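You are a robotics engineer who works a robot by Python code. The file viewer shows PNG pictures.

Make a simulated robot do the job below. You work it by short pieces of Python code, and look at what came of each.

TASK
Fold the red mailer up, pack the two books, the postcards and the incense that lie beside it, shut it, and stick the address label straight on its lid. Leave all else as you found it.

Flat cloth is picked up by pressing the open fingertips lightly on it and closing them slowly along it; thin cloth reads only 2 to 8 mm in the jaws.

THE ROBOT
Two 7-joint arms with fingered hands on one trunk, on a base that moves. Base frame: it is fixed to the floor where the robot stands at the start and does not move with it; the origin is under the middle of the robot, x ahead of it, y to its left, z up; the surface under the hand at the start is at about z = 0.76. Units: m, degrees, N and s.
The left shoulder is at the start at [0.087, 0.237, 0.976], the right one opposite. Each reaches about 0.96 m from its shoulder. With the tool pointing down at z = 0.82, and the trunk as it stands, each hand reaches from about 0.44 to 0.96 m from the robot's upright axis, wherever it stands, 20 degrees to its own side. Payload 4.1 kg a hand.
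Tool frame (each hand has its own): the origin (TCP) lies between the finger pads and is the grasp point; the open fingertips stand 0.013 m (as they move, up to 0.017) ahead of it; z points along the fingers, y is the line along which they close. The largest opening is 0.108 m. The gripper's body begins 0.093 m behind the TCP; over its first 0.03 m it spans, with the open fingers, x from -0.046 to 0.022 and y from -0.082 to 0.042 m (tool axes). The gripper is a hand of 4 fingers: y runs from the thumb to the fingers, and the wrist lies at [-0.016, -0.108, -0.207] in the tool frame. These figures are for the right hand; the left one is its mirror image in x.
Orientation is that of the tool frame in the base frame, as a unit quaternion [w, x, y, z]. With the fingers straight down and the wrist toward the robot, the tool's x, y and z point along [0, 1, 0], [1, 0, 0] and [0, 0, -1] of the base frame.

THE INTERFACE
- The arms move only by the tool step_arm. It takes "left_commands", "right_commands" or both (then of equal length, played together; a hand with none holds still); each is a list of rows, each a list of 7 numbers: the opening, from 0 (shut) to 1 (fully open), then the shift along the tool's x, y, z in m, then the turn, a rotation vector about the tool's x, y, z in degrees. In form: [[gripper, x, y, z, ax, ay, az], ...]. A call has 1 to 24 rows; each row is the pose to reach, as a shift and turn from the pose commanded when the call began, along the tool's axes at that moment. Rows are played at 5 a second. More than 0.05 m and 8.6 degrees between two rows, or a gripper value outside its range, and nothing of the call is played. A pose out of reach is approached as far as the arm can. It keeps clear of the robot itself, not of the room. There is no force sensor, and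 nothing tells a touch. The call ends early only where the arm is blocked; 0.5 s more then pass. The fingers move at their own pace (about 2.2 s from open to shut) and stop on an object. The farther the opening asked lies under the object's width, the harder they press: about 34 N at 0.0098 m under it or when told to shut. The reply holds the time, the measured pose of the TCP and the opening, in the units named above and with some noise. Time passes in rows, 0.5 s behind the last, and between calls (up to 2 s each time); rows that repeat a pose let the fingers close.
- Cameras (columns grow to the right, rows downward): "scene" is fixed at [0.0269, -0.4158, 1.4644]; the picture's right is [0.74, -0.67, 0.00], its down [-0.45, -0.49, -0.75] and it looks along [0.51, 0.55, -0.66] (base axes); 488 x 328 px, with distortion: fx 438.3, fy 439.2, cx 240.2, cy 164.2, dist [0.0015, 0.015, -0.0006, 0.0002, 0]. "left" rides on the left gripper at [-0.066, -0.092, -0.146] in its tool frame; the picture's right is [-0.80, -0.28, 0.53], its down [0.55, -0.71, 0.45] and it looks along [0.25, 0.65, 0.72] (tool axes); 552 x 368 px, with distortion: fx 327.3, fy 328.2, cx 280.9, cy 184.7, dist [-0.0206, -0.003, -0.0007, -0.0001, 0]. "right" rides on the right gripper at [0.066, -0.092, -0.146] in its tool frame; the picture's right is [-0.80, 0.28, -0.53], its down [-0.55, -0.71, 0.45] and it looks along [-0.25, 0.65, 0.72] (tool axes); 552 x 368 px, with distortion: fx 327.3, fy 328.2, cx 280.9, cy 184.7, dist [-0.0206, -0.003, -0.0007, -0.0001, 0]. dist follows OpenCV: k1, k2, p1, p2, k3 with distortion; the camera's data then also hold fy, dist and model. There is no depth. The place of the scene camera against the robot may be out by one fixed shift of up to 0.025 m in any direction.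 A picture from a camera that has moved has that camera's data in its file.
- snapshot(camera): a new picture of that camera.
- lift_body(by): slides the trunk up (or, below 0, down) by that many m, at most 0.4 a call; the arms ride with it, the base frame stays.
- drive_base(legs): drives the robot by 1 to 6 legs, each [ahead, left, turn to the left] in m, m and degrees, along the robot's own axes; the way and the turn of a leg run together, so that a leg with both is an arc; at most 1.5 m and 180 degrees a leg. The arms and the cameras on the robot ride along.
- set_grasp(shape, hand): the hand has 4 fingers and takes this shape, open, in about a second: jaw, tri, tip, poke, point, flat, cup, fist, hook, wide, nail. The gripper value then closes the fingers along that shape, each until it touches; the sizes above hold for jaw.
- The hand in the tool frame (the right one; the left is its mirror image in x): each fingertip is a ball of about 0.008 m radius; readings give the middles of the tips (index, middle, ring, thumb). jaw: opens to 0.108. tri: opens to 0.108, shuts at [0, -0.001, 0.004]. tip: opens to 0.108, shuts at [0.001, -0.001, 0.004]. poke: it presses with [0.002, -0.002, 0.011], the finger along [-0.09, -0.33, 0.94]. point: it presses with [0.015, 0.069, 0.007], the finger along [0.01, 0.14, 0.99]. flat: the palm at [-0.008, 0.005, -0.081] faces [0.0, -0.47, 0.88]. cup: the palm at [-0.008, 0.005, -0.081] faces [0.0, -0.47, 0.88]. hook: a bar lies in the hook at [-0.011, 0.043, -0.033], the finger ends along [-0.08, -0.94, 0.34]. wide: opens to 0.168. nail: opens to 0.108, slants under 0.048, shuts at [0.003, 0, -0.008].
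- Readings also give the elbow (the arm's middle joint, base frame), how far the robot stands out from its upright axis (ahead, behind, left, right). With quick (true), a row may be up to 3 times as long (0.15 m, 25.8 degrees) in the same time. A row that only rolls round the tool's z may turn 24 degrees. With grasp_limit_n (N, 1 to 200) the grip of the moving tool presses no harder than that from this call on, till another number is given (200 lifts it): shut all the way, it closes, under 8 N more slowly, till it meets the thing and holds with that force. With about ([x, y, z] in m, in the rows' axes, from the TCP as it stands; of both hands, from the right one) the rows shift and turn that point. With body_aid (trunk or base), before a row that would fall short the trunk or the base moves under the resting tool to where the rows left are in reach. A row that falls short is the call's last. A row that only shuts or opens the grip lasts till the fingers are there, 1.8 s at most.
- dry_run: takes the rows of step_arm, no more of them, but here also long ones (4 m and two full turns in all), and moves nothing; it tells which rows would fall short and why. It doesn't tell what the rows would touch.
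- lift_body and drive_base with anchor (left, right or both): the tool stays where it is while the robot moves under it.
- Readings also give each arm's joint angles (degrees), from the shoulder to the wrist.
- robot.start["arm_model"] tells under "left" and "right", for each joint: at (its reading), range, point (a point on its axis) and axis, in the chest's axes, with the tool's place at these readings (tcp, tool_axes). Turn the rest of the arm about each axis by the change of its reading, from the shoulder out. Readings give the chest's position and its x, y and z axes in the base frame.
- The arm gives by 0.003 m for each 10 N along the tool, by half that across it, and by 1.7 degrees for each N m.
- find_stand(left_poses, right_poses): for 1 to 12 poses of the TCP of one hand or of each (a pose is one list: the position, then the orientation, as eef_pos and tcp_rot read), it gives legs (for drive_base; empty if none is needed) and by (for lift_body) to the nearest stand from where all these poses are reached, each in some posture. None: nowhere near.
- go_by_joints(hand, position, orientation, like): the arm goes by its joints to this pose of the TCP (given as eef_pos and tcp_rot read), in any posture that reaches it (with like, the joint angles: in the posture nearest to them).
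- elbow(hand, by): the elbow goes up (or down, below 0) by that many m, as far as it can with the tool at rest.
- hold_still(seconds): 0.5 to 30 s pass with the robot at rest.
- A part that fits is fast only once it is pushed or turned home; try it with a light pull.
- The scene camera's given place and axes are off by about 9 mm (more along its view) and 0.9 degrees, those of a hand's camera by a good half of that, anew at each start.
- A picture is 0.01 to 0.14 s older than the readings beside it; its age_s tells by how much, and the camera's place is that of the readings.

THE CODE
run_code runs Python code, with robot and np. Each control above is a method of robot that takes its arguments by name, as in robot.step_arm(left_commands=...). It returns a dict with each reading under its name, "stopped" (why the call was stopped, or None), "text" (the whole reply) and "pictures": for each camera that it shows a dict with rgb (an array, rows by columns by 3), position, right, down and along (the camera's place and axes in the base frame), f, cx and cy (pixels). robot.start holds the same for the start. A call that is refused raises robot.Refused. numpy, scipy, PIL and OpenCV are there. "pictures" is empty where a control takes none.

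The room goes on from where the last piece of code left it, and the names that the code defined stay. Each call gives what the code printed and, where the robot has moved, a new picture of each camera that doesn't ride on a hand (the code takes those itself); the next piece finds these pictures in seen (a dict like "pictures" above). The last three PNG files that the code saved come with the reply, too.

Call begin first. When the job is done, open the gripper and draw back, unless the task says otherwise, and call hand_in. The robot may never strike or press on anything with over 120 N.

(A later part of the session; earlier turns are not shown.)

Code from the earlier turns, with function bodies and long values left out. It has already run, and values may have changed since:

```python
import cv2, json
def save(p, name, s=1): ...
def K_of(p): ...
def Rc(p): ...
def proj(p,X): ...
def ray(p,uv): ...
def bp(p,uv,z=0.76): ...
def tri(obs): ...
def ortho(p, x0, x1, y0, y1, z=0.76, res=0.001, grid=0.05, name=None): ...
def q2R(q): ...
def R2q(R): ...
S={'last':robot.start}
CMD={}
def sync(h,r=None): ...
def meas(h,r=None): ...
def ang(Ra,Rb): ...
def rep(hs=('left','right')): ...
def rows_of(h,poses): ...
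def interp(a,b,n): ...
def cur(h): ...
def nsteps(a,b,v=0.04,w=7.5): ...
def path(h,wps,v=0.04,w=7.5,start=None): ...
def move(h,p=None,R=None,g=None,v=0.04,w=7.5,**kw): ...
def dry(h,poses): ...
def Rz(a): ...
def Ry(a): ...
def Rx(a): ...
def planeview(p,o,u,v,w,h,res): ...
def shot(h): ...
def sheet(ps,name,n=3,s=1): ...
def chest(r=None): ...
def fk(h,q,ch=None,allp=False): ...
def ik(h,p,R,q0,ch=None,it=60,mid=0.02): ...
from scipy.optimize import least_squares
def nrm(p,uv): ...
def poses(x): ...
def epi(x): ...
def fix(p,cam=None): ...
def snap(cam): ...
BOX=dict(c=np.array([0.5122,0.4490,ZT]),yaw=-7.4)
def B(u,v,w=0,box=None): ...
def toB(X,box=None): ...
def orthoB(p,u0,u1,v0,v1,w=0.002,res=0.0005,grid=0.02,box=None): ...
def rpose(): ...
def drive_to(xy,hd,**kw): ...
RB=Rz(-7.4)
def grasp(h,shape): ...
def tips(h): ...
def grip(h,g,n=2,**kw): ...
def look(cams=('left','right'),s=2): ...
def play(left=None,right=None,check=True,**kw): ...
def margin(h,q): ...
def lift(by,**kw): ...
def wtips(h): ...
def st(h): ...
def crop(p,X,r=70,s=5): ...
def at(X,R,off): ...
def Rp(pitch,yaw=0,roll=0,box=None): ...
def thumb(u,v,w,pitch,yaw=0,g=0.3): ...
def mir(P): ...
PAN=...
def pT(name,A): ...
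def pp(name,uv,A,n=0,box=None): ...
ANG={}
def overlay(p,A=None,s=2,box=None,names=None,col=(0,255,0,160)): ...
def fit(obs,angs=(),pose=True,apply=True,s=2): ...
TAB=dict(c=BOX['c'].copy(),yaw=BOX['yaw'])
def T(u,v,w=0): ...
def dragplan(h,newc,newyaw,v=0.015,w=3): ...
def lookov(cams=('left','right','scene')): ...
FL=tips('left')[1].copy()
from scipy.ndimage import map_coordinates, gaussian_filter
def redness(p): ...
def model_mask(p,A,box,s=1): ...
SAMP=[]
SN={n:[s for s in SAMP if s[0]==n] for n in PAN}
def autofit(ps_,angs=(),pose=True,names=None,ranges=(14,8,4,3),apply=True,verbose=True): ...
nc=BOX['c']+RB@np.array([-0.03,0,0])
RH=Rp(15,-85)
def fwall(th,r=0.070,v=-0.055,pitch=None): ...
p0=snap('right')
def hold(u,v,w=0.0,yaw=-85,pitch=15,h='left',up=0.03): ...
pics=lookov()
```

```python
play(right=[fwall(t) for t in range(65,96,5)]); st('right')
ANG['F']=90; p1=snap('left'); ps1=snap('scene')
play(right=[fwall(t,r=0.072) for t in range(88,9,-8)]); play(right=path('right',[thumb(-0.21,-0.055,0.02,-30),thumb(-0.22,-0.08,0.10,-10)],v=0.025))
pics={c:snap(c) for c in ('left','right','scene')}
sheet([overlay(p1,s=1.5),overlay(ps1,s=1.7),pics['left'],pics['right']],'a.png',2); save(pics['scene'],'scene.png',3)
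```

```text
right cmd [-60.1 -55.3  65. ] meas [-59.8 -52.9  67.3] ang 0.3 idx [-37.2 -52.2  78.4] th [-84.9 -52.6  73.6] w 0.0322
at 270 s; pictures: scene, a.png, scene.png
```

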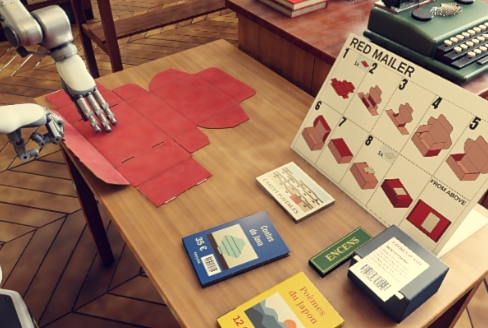

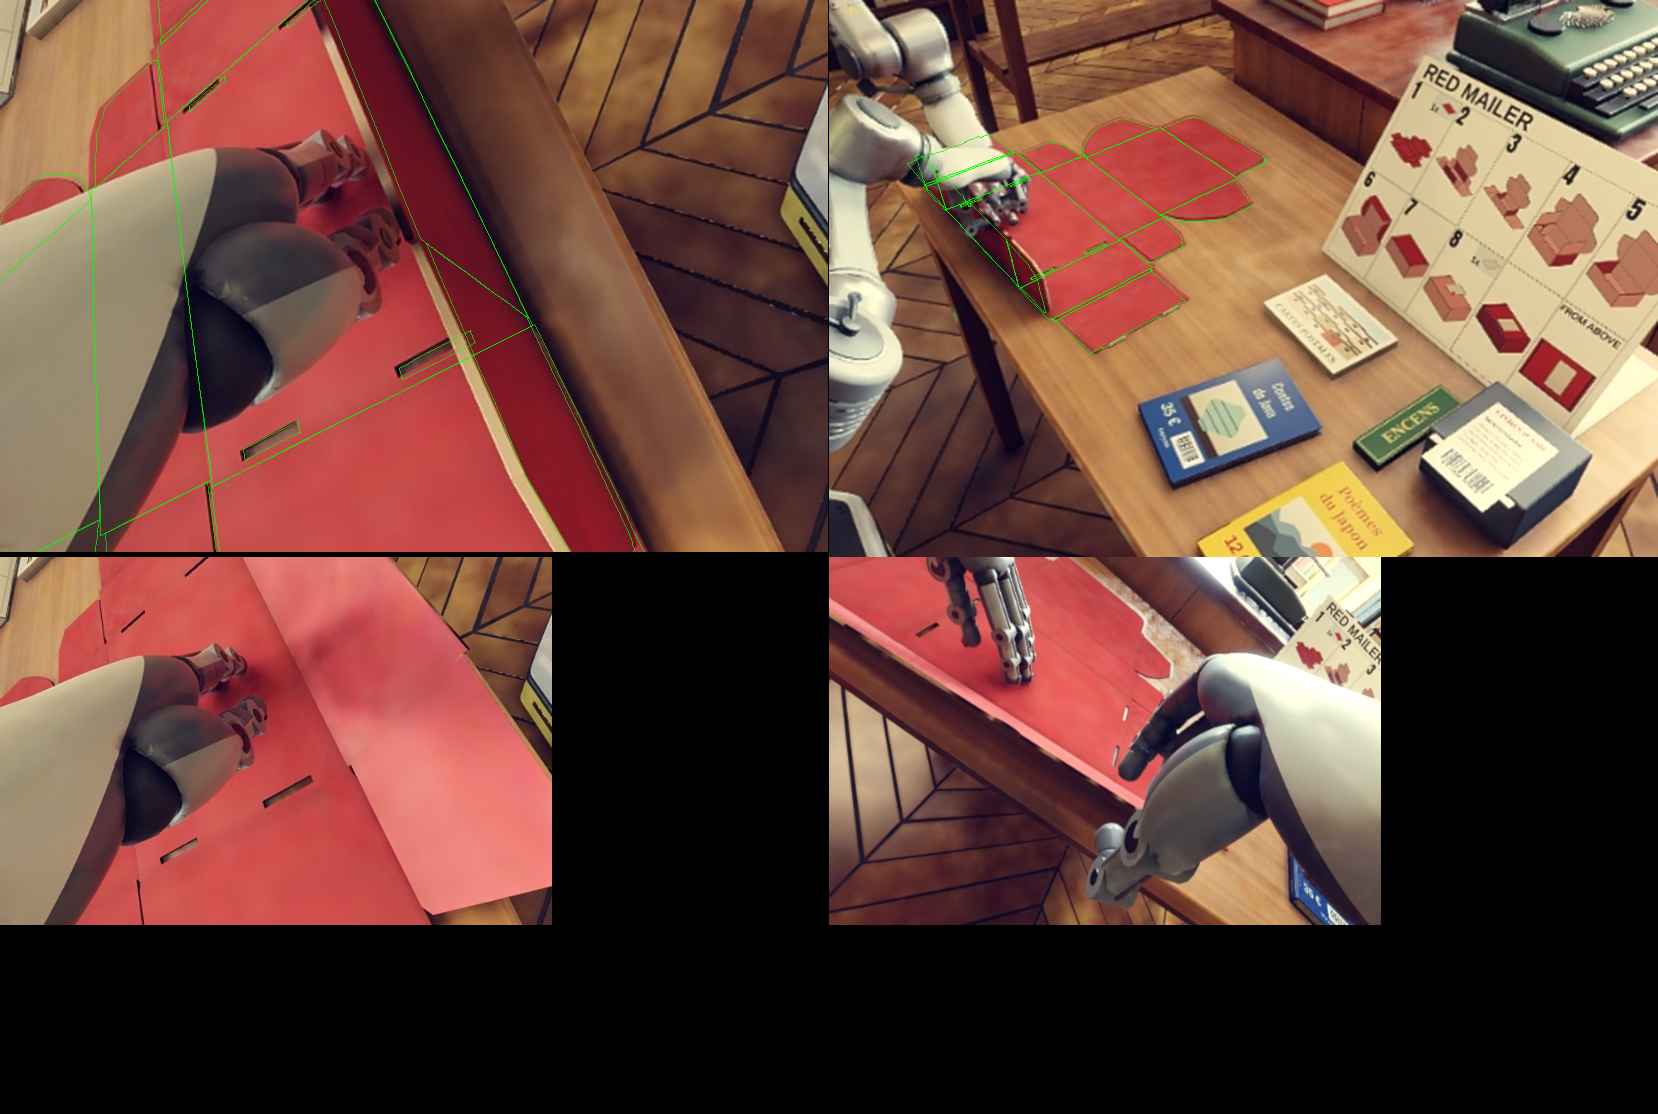

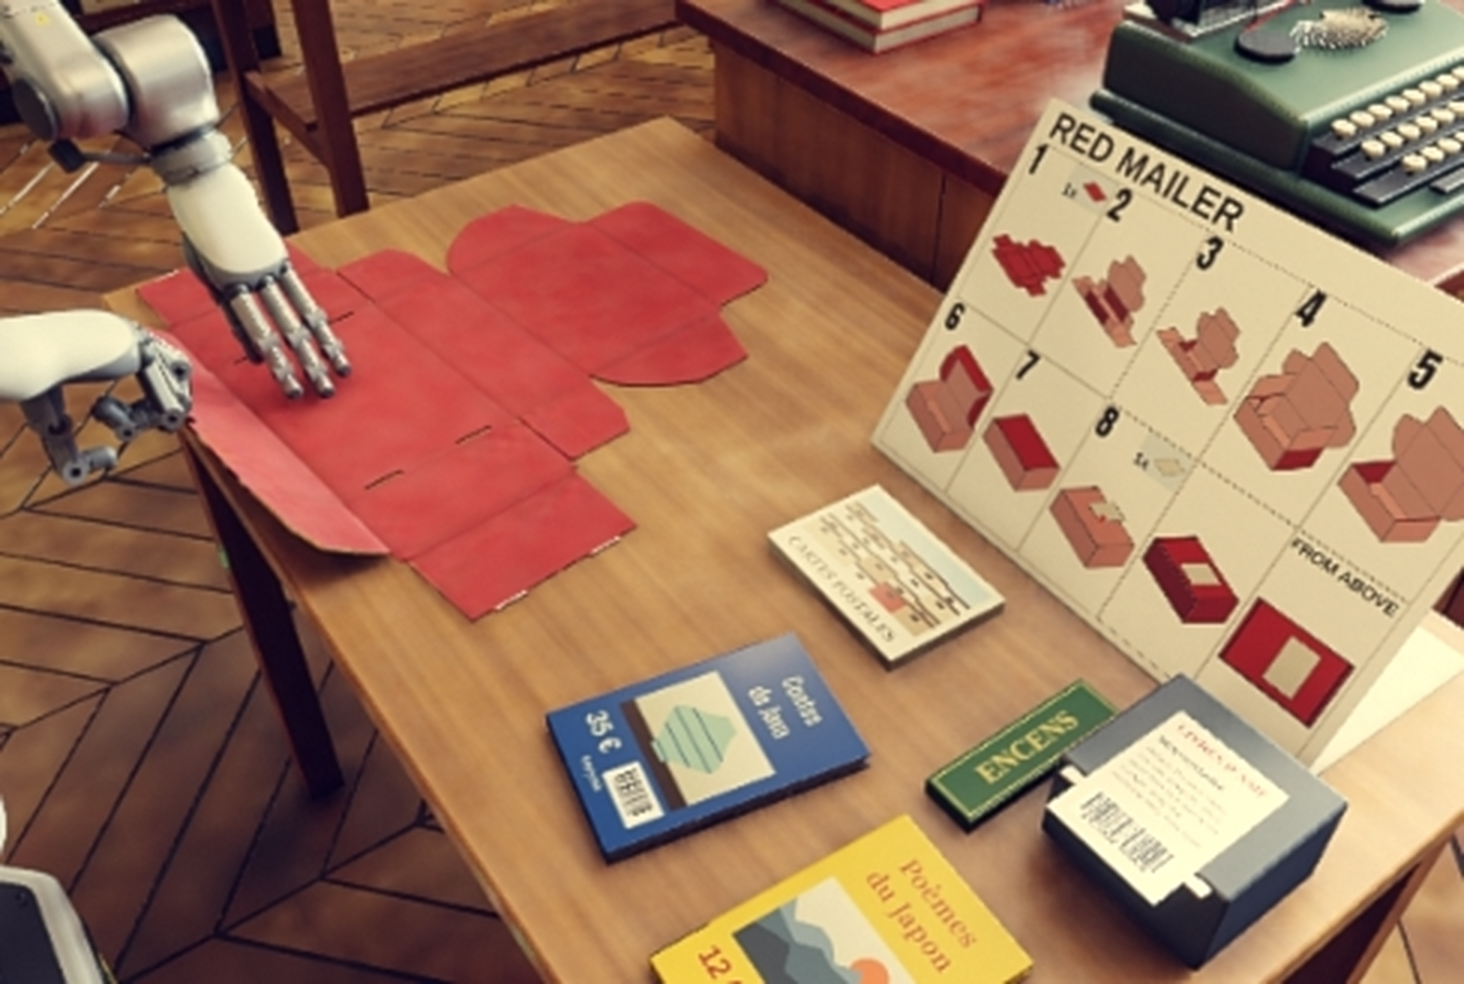

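```python
ANG['F']=42
flat=['base','Bk','lid','T','WL','WR','eBL','eBR','SR','IR','SL','IL']
autofit([pics['scene'],pics['left']],names=flat,ranges=(8,5,3))
fit([(pics['left'],'F',(-165,118),(468,94),1),(pics['scene'],'eFR',(-147,-194),(327,551)),(pics['scene'],'eFR',(-85,-192),(388,552)),(pics['scene'],'eFR',(-159,-170),(283,526))],['F'],pose=False)
print(json.dumps({k:round(v,1) for k,v in ANG.items()}))
overlay(pics['right']).save('a.png');overlay(pics['left']).save('b.png')
```

```text
autofit T [-93.   -1.8   0. ] yaw -1.43 {} n 184 med 0.50
box [0.4197 0.4591 0.76  ] yaw -1.43 {'F': 37.3} res [5.3 1.6 0.9 3.4]
{"F": 37.3}
at 270 s; pictures: a.png, b.png
```

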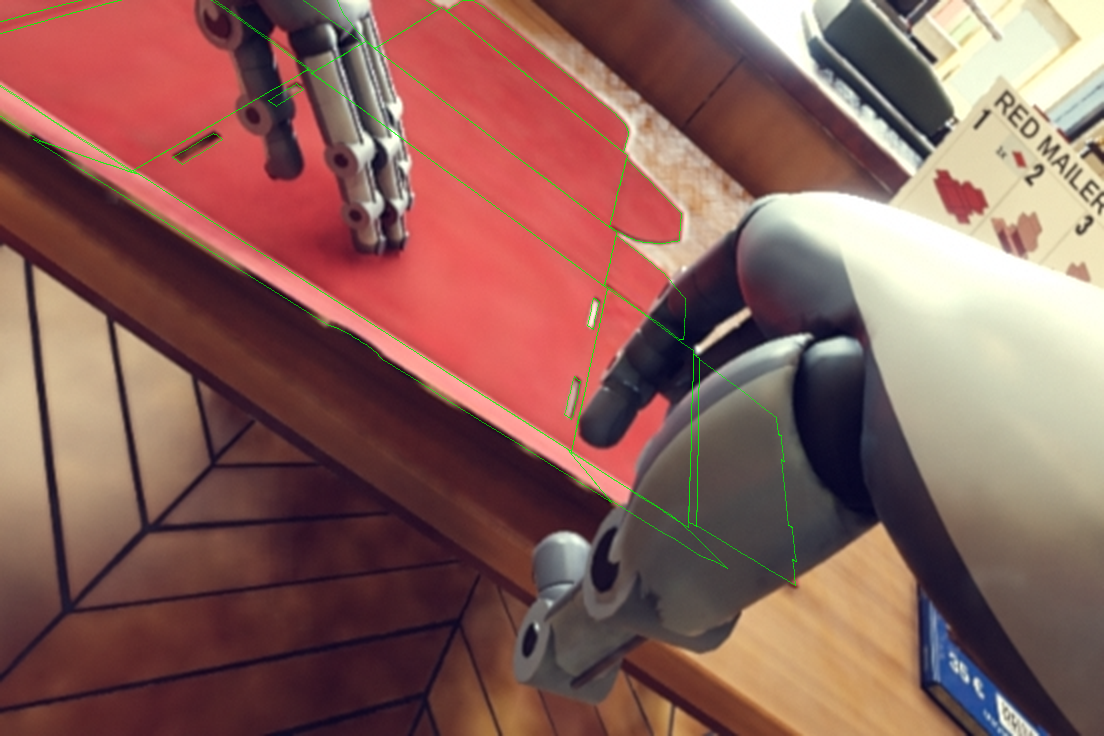

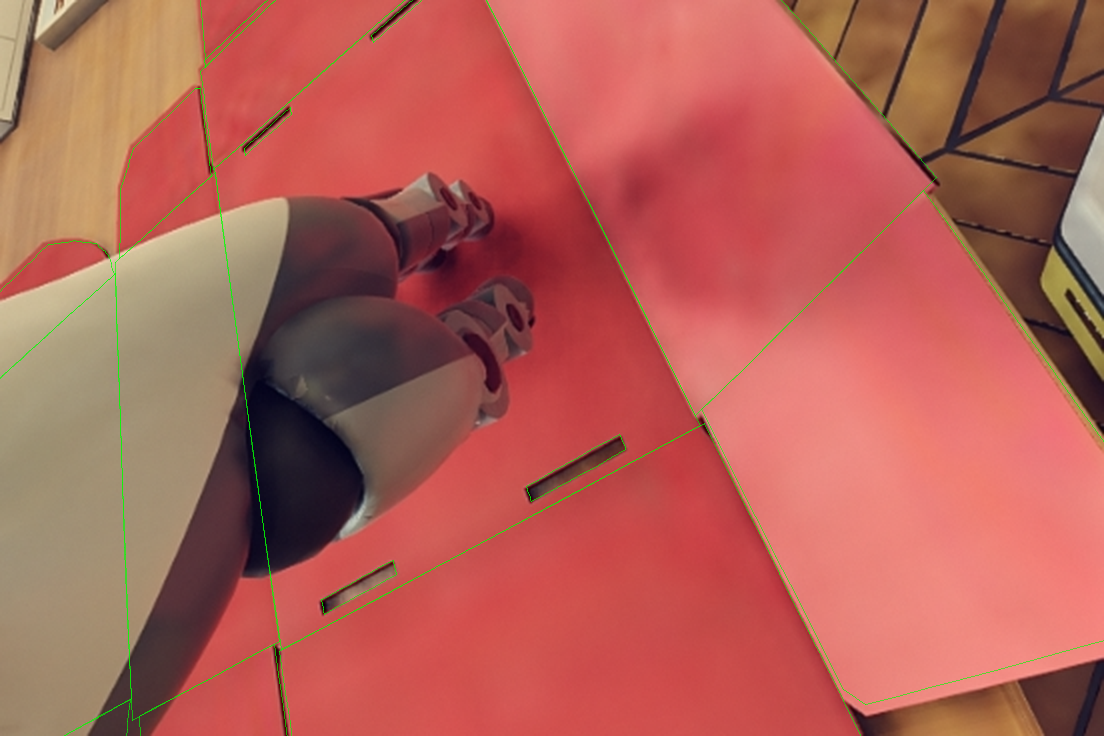

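```python
hold(0.045,0.02,-0.004)
def fwall(th,r=0.068,v=-0.06,pitch=None,n=0.010):
    t=np.radians(th); u=-0.082-r*np.cos(t)-n*np.sin(t); w=0.001+r*np.sin(t)-n*np.cos(t)
    return thumb(u,v,w,np.interp(th,[0,45,100,180],[-35,-30,-10,-10]) if pitch is None else pitch)
play(right=path('right',[thumb(-0.20,-0.06,0.04,-30),fwall(28)],v=0.025))
play(right=[fwall(t) for t in range(35,143,7)]); st('right')
ANG['F']=140; p1=snap('left'); ps1=snap('scene')
play(right=[fwall(t,r=0.070) for t in range(132,40,-10)]); play(right=path('right',[thumb(-0.20,-0.06,0.06,-30),thumb(-0.20,-0.10,0.13,-10)],v=0.025))
pics={c:snap(c) for c in ('left','right','scene')}
sheet([overlay(p1,s=1.5),overlay(ps1,s=1.7)],'a.png',2); ANG['F']=80; overlay(pics['scene'],s=3).save('scene.png'); overlay(pics['left']).save('b.png')
```

```text
right cmd [-11.3 -60.3  47. ] meas [-10.8 -57.6  53.1] ang 0.3 idx [ 12.4 -56.1  65.8] th [-36.1 -57.3  58.2] w 0.0322
at 283 s; pictures: scene, a.png, scene.png, b.png
```

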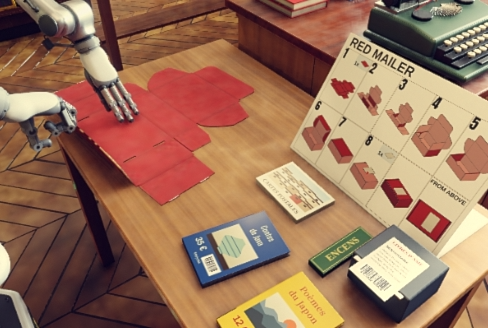

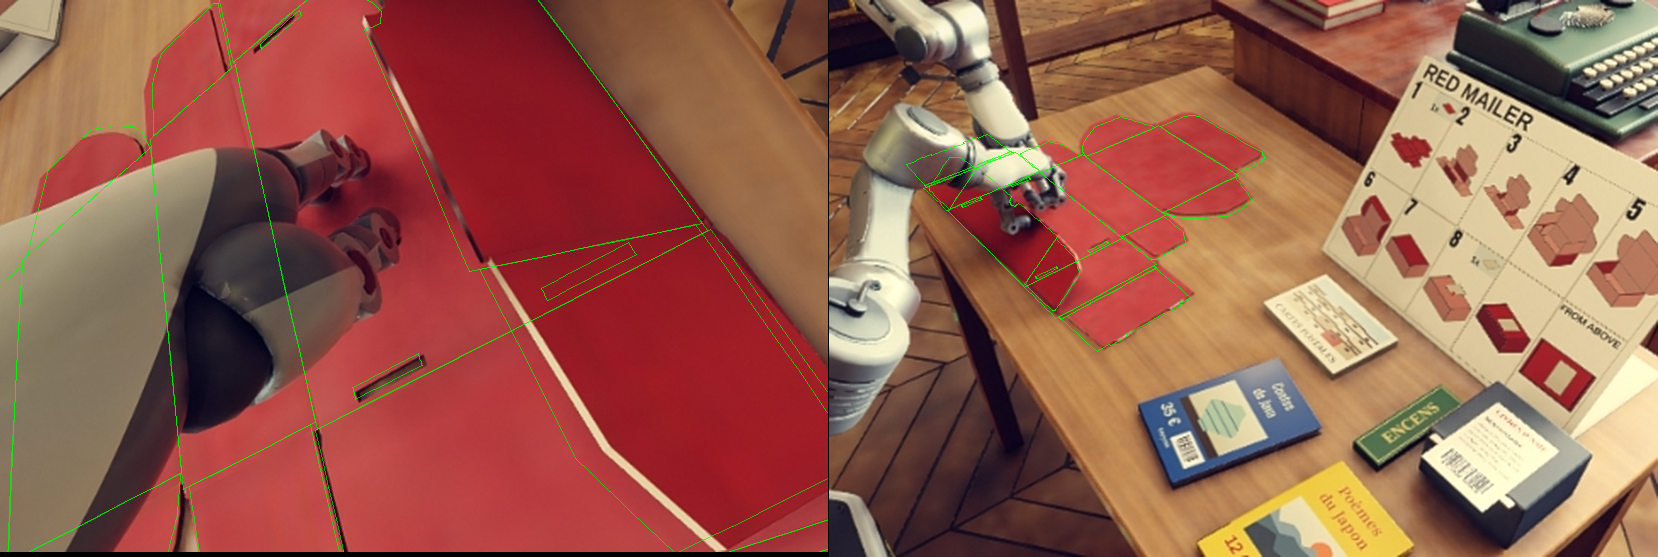

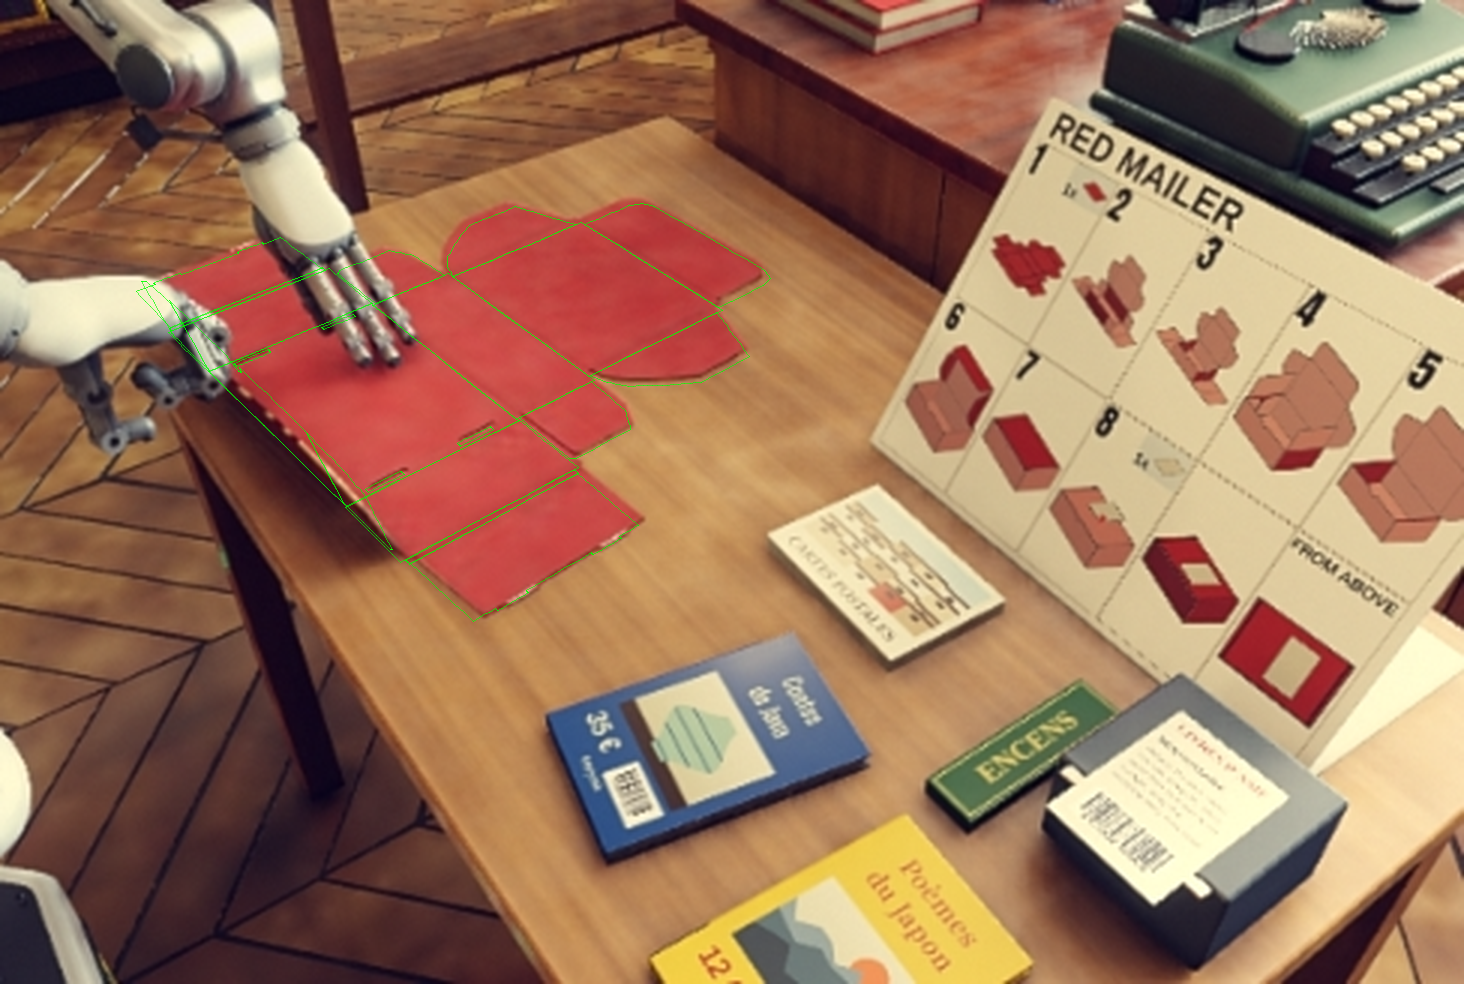

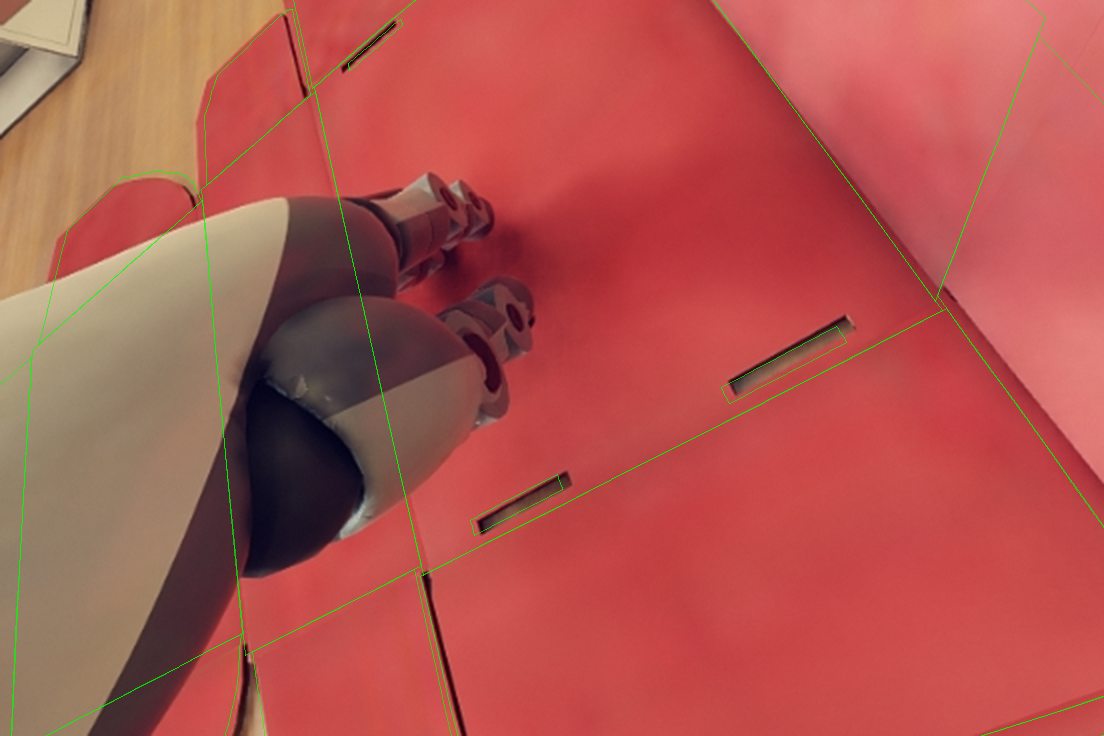

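```python
autofit([pics['scene'],pics['left']],names=flat,ranges=(8,5,3))
ims=[]
for a in (68,72,76):
    ims.append(overlay(pics['right'],{**ANG,'F':a},s=1.5))
ims.append(overlay(p1,{**ANG,'F':135},s=1.5))
sheet(ims,'a.png',2)
```

```text
autofit T [-91.4  -0.9   0. ] yaw 0.02 {} n 176 med 0.54
at 283 s; pictures: a.png
```

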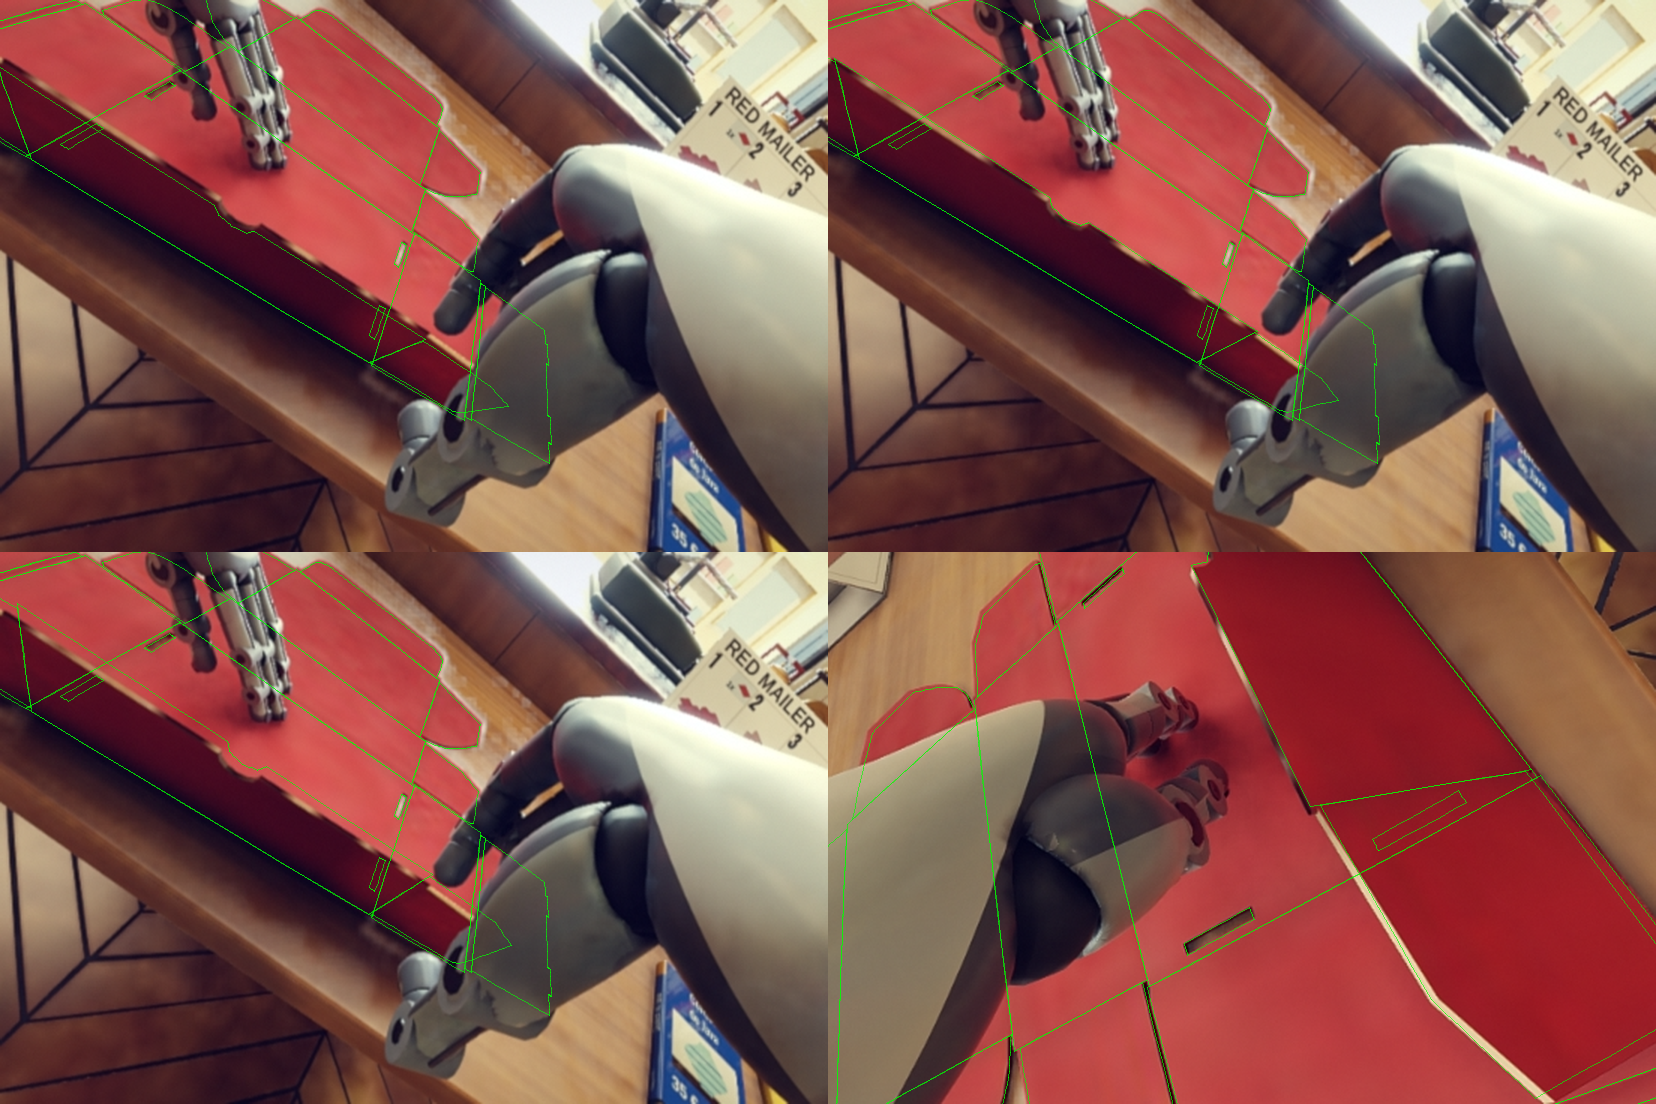

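```python
ANG['F']=72
home=cur('right')
S['last']=robot.hold_still(seconds=10); pa=snap('right')
play(right=path('right',[thumb(-0.17,-0.06,0.08,-22),fwall(60)],v=0.025))
play(right=[fwall(t) for t in list(range(68,141,8))]); st('right')
S['last']=robot.hold_still(seconds=20); st('right'); p1=snap('left')
play(right=[fwall(t,r=0.070) for t in range(132,50,-10)]); play(right=path('right',[thumb(-0.18,-0.06,0.08,-25),home],v=0.025))
pics={c:snap(c) for c in ('left','right','scene')}
autofit([pics['scene'],pics['left']],names=flat,ranges=(6,3))
sheet([overlay(pa,s=1.5),overlay(p1,{**ANG,'F':135},s=1.5),overlay(pics['right'],s=1.5),overlay(pics['right'],{**ANG,'F':78},s=1.5)],'a.png',2)
```

```text
right cmd [-11.3 -60.3  47. ] meas [-11.5 -61.1  52.1] ang 0.2 idx [ 11.1 -60.4  63.4] th [-38.1 -62.3  56. ] w 0.034
right cmd [-11.3 -60.3  47. ] meas [-10.8 -59.4  52.2] ang 0.4 idx [ 11.7 -58.7  63.6] th [-37.1 -59.6  56.2] w 0.0325
autofit T [-89.9  -1.    0. ] yaw 0.53 {} n 182 med 0.53
at 321 s; pictures: scene, a.png
```

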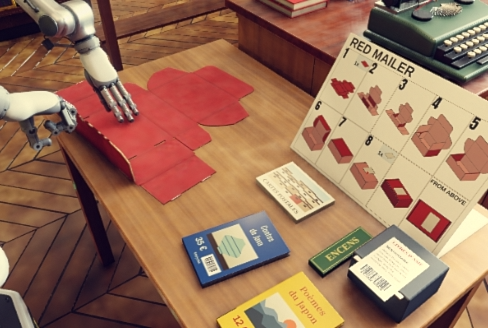

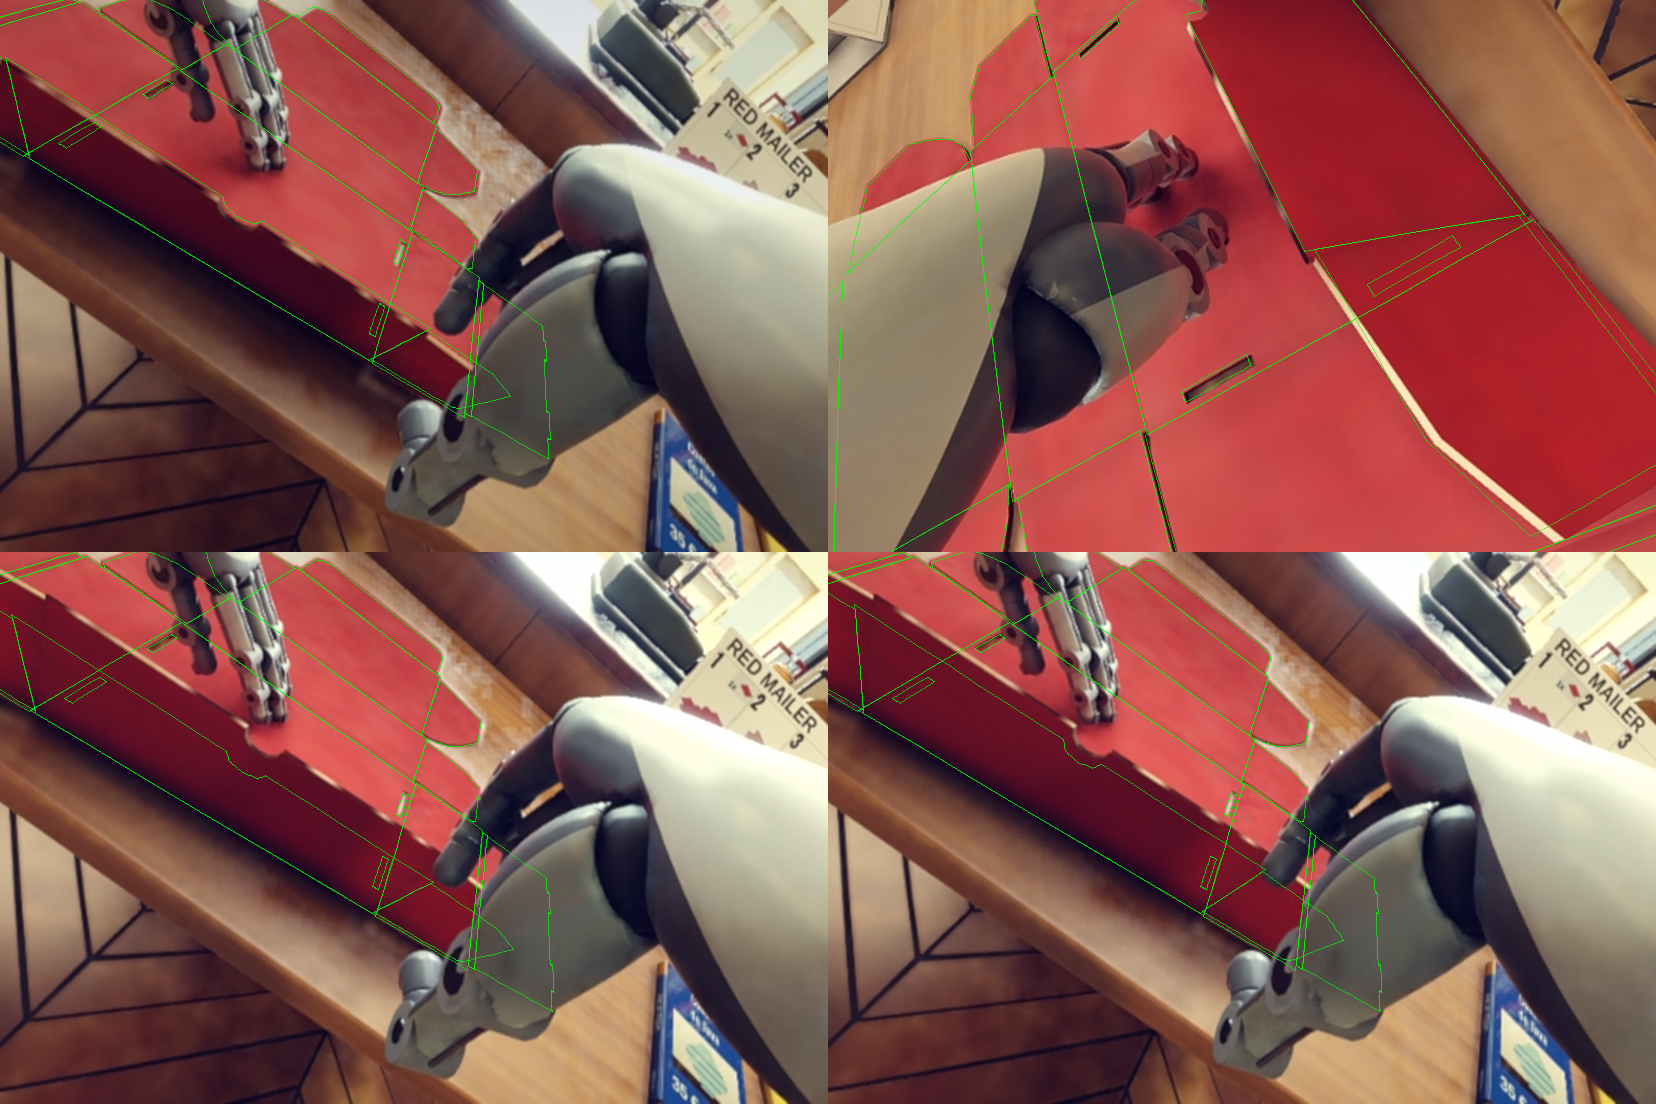

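```python
pr=pics['right']
fit([(pr,'F',(-165,11),(244,727-552),1.5),(pr,'F',(-165,-11),(297,752-552),1.5),(pr,'F',(-165,118),(45,597-552),1.5)],['F'],pose=False)
S['last']=robot.hold_still(seconds=30); pb=snap('right')
sheet([overlay(pr,s=1.5),overlay(pb,s=1.5)],'a.png',2)
```

```text
box [0.4229 0.4596 0.76  ] yaw 0.53 {'F': 85.6} res [1.4 9.5 1.1]
at 351 s; pictures: scene, a.png
```

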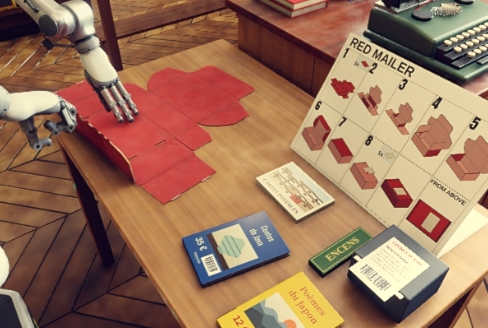

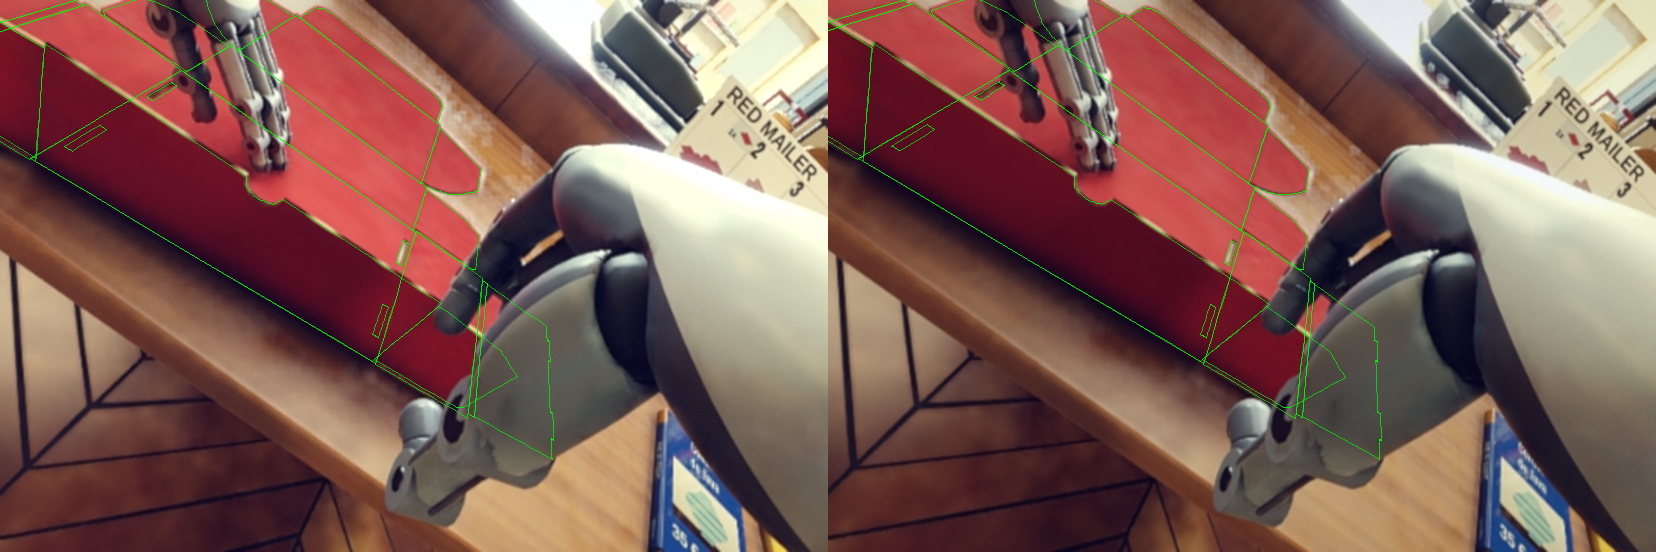

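```python
play(right=path('right',[thumb(-0.15,-0.06,0.09,-18),fwall(74)],v=0.025))
play(right=[fwall(t) for t in list(range(82,147,8))]); st('right')
S['last']=robot.hold_still(seconds=20); p1=snap('left')
play(right=[fwall(t,r=0.070) for t in range(138,65,-10)]); play(right=path('right',[thumb(-0.15,-0.06,0.09,-20),home],v=0.025))
pics={c:snap(c) for c in ('left','right','scene')}
autofit([pics['scene'],pics['left']],names=flat,ranges=(6,3))
sheet([overlay(p1,{**ANG,'F':140},s=1.5),overlay(pics['right'],{**ANG,'F':90},s=1.5)],'a.png',2)
```

```text
right cmd [ -6.2 -60.3  42. ] meas [ -8.1 -60.4  49.7] ang 0.3 idx [ 15.  -59.8  60.3] th [-36.7 -61.   53.5] w 0.0353
autofit T [-87.3  -1.    0. ] yaw 1.55 {} n 200 med 0.54
at 378 s; pictures: scene, a.png
```

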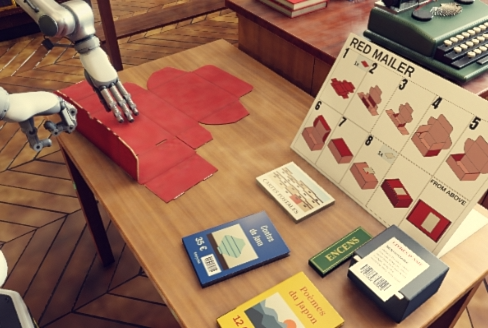

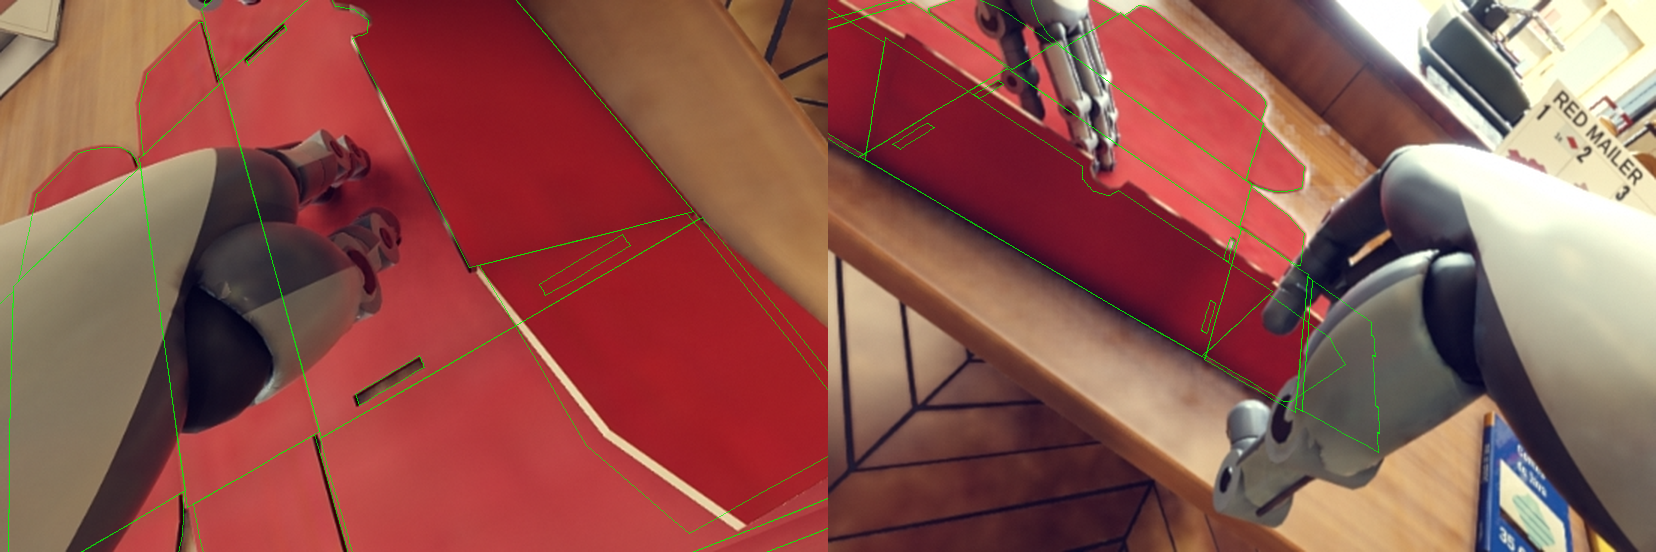

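```python
ANG['F']=95
move('left',CMD['left']['p']+[0,0,0.13],v=0.03); move('left',CMD['left']['p']+RB@np.array([0,0.18,0.03]))
move('right',B(-0.078,-0.01,0.15),Rp(0)); grasp('right','jaw'); grip('right',0.4,3); S['last']=robot.hold_still(seconds=1); print(tips('right'))
move('right',B(-0.078,0.005,0.055),v=0.025)
grip('right',0.0,4,grasp_limit_n=25); S['last']=robot.hold_still(seconds=1.0); print(tips('right'),S['last']['right_grip_width']); st('right')
pics=lookov()
```

```text
[[ 0.0089  0.0294  0.0049]
 [-0.0099  0.029   0.0042]
 [-0.0273  0.0304  0.0003]
 [-0.0017 -0.0304  0.0032]]
[[ 0.009   0.0074  0.0018]
 [-0.0096  0.0052  0.0041]
 [-0.0282  0.0055  0.    ]
 [ 0.0015 -0.0074  0.0019]] 0.0014
right cmd [-78.   5.  55.] meas [-77.6   5.1  57.5] ang 0.3 idx [-70.2  14.1  55.7] th [-85.    6.6  55.6] w 0.0014
at 393 s; pictures: scene, left.png, right.png, scene.png
```

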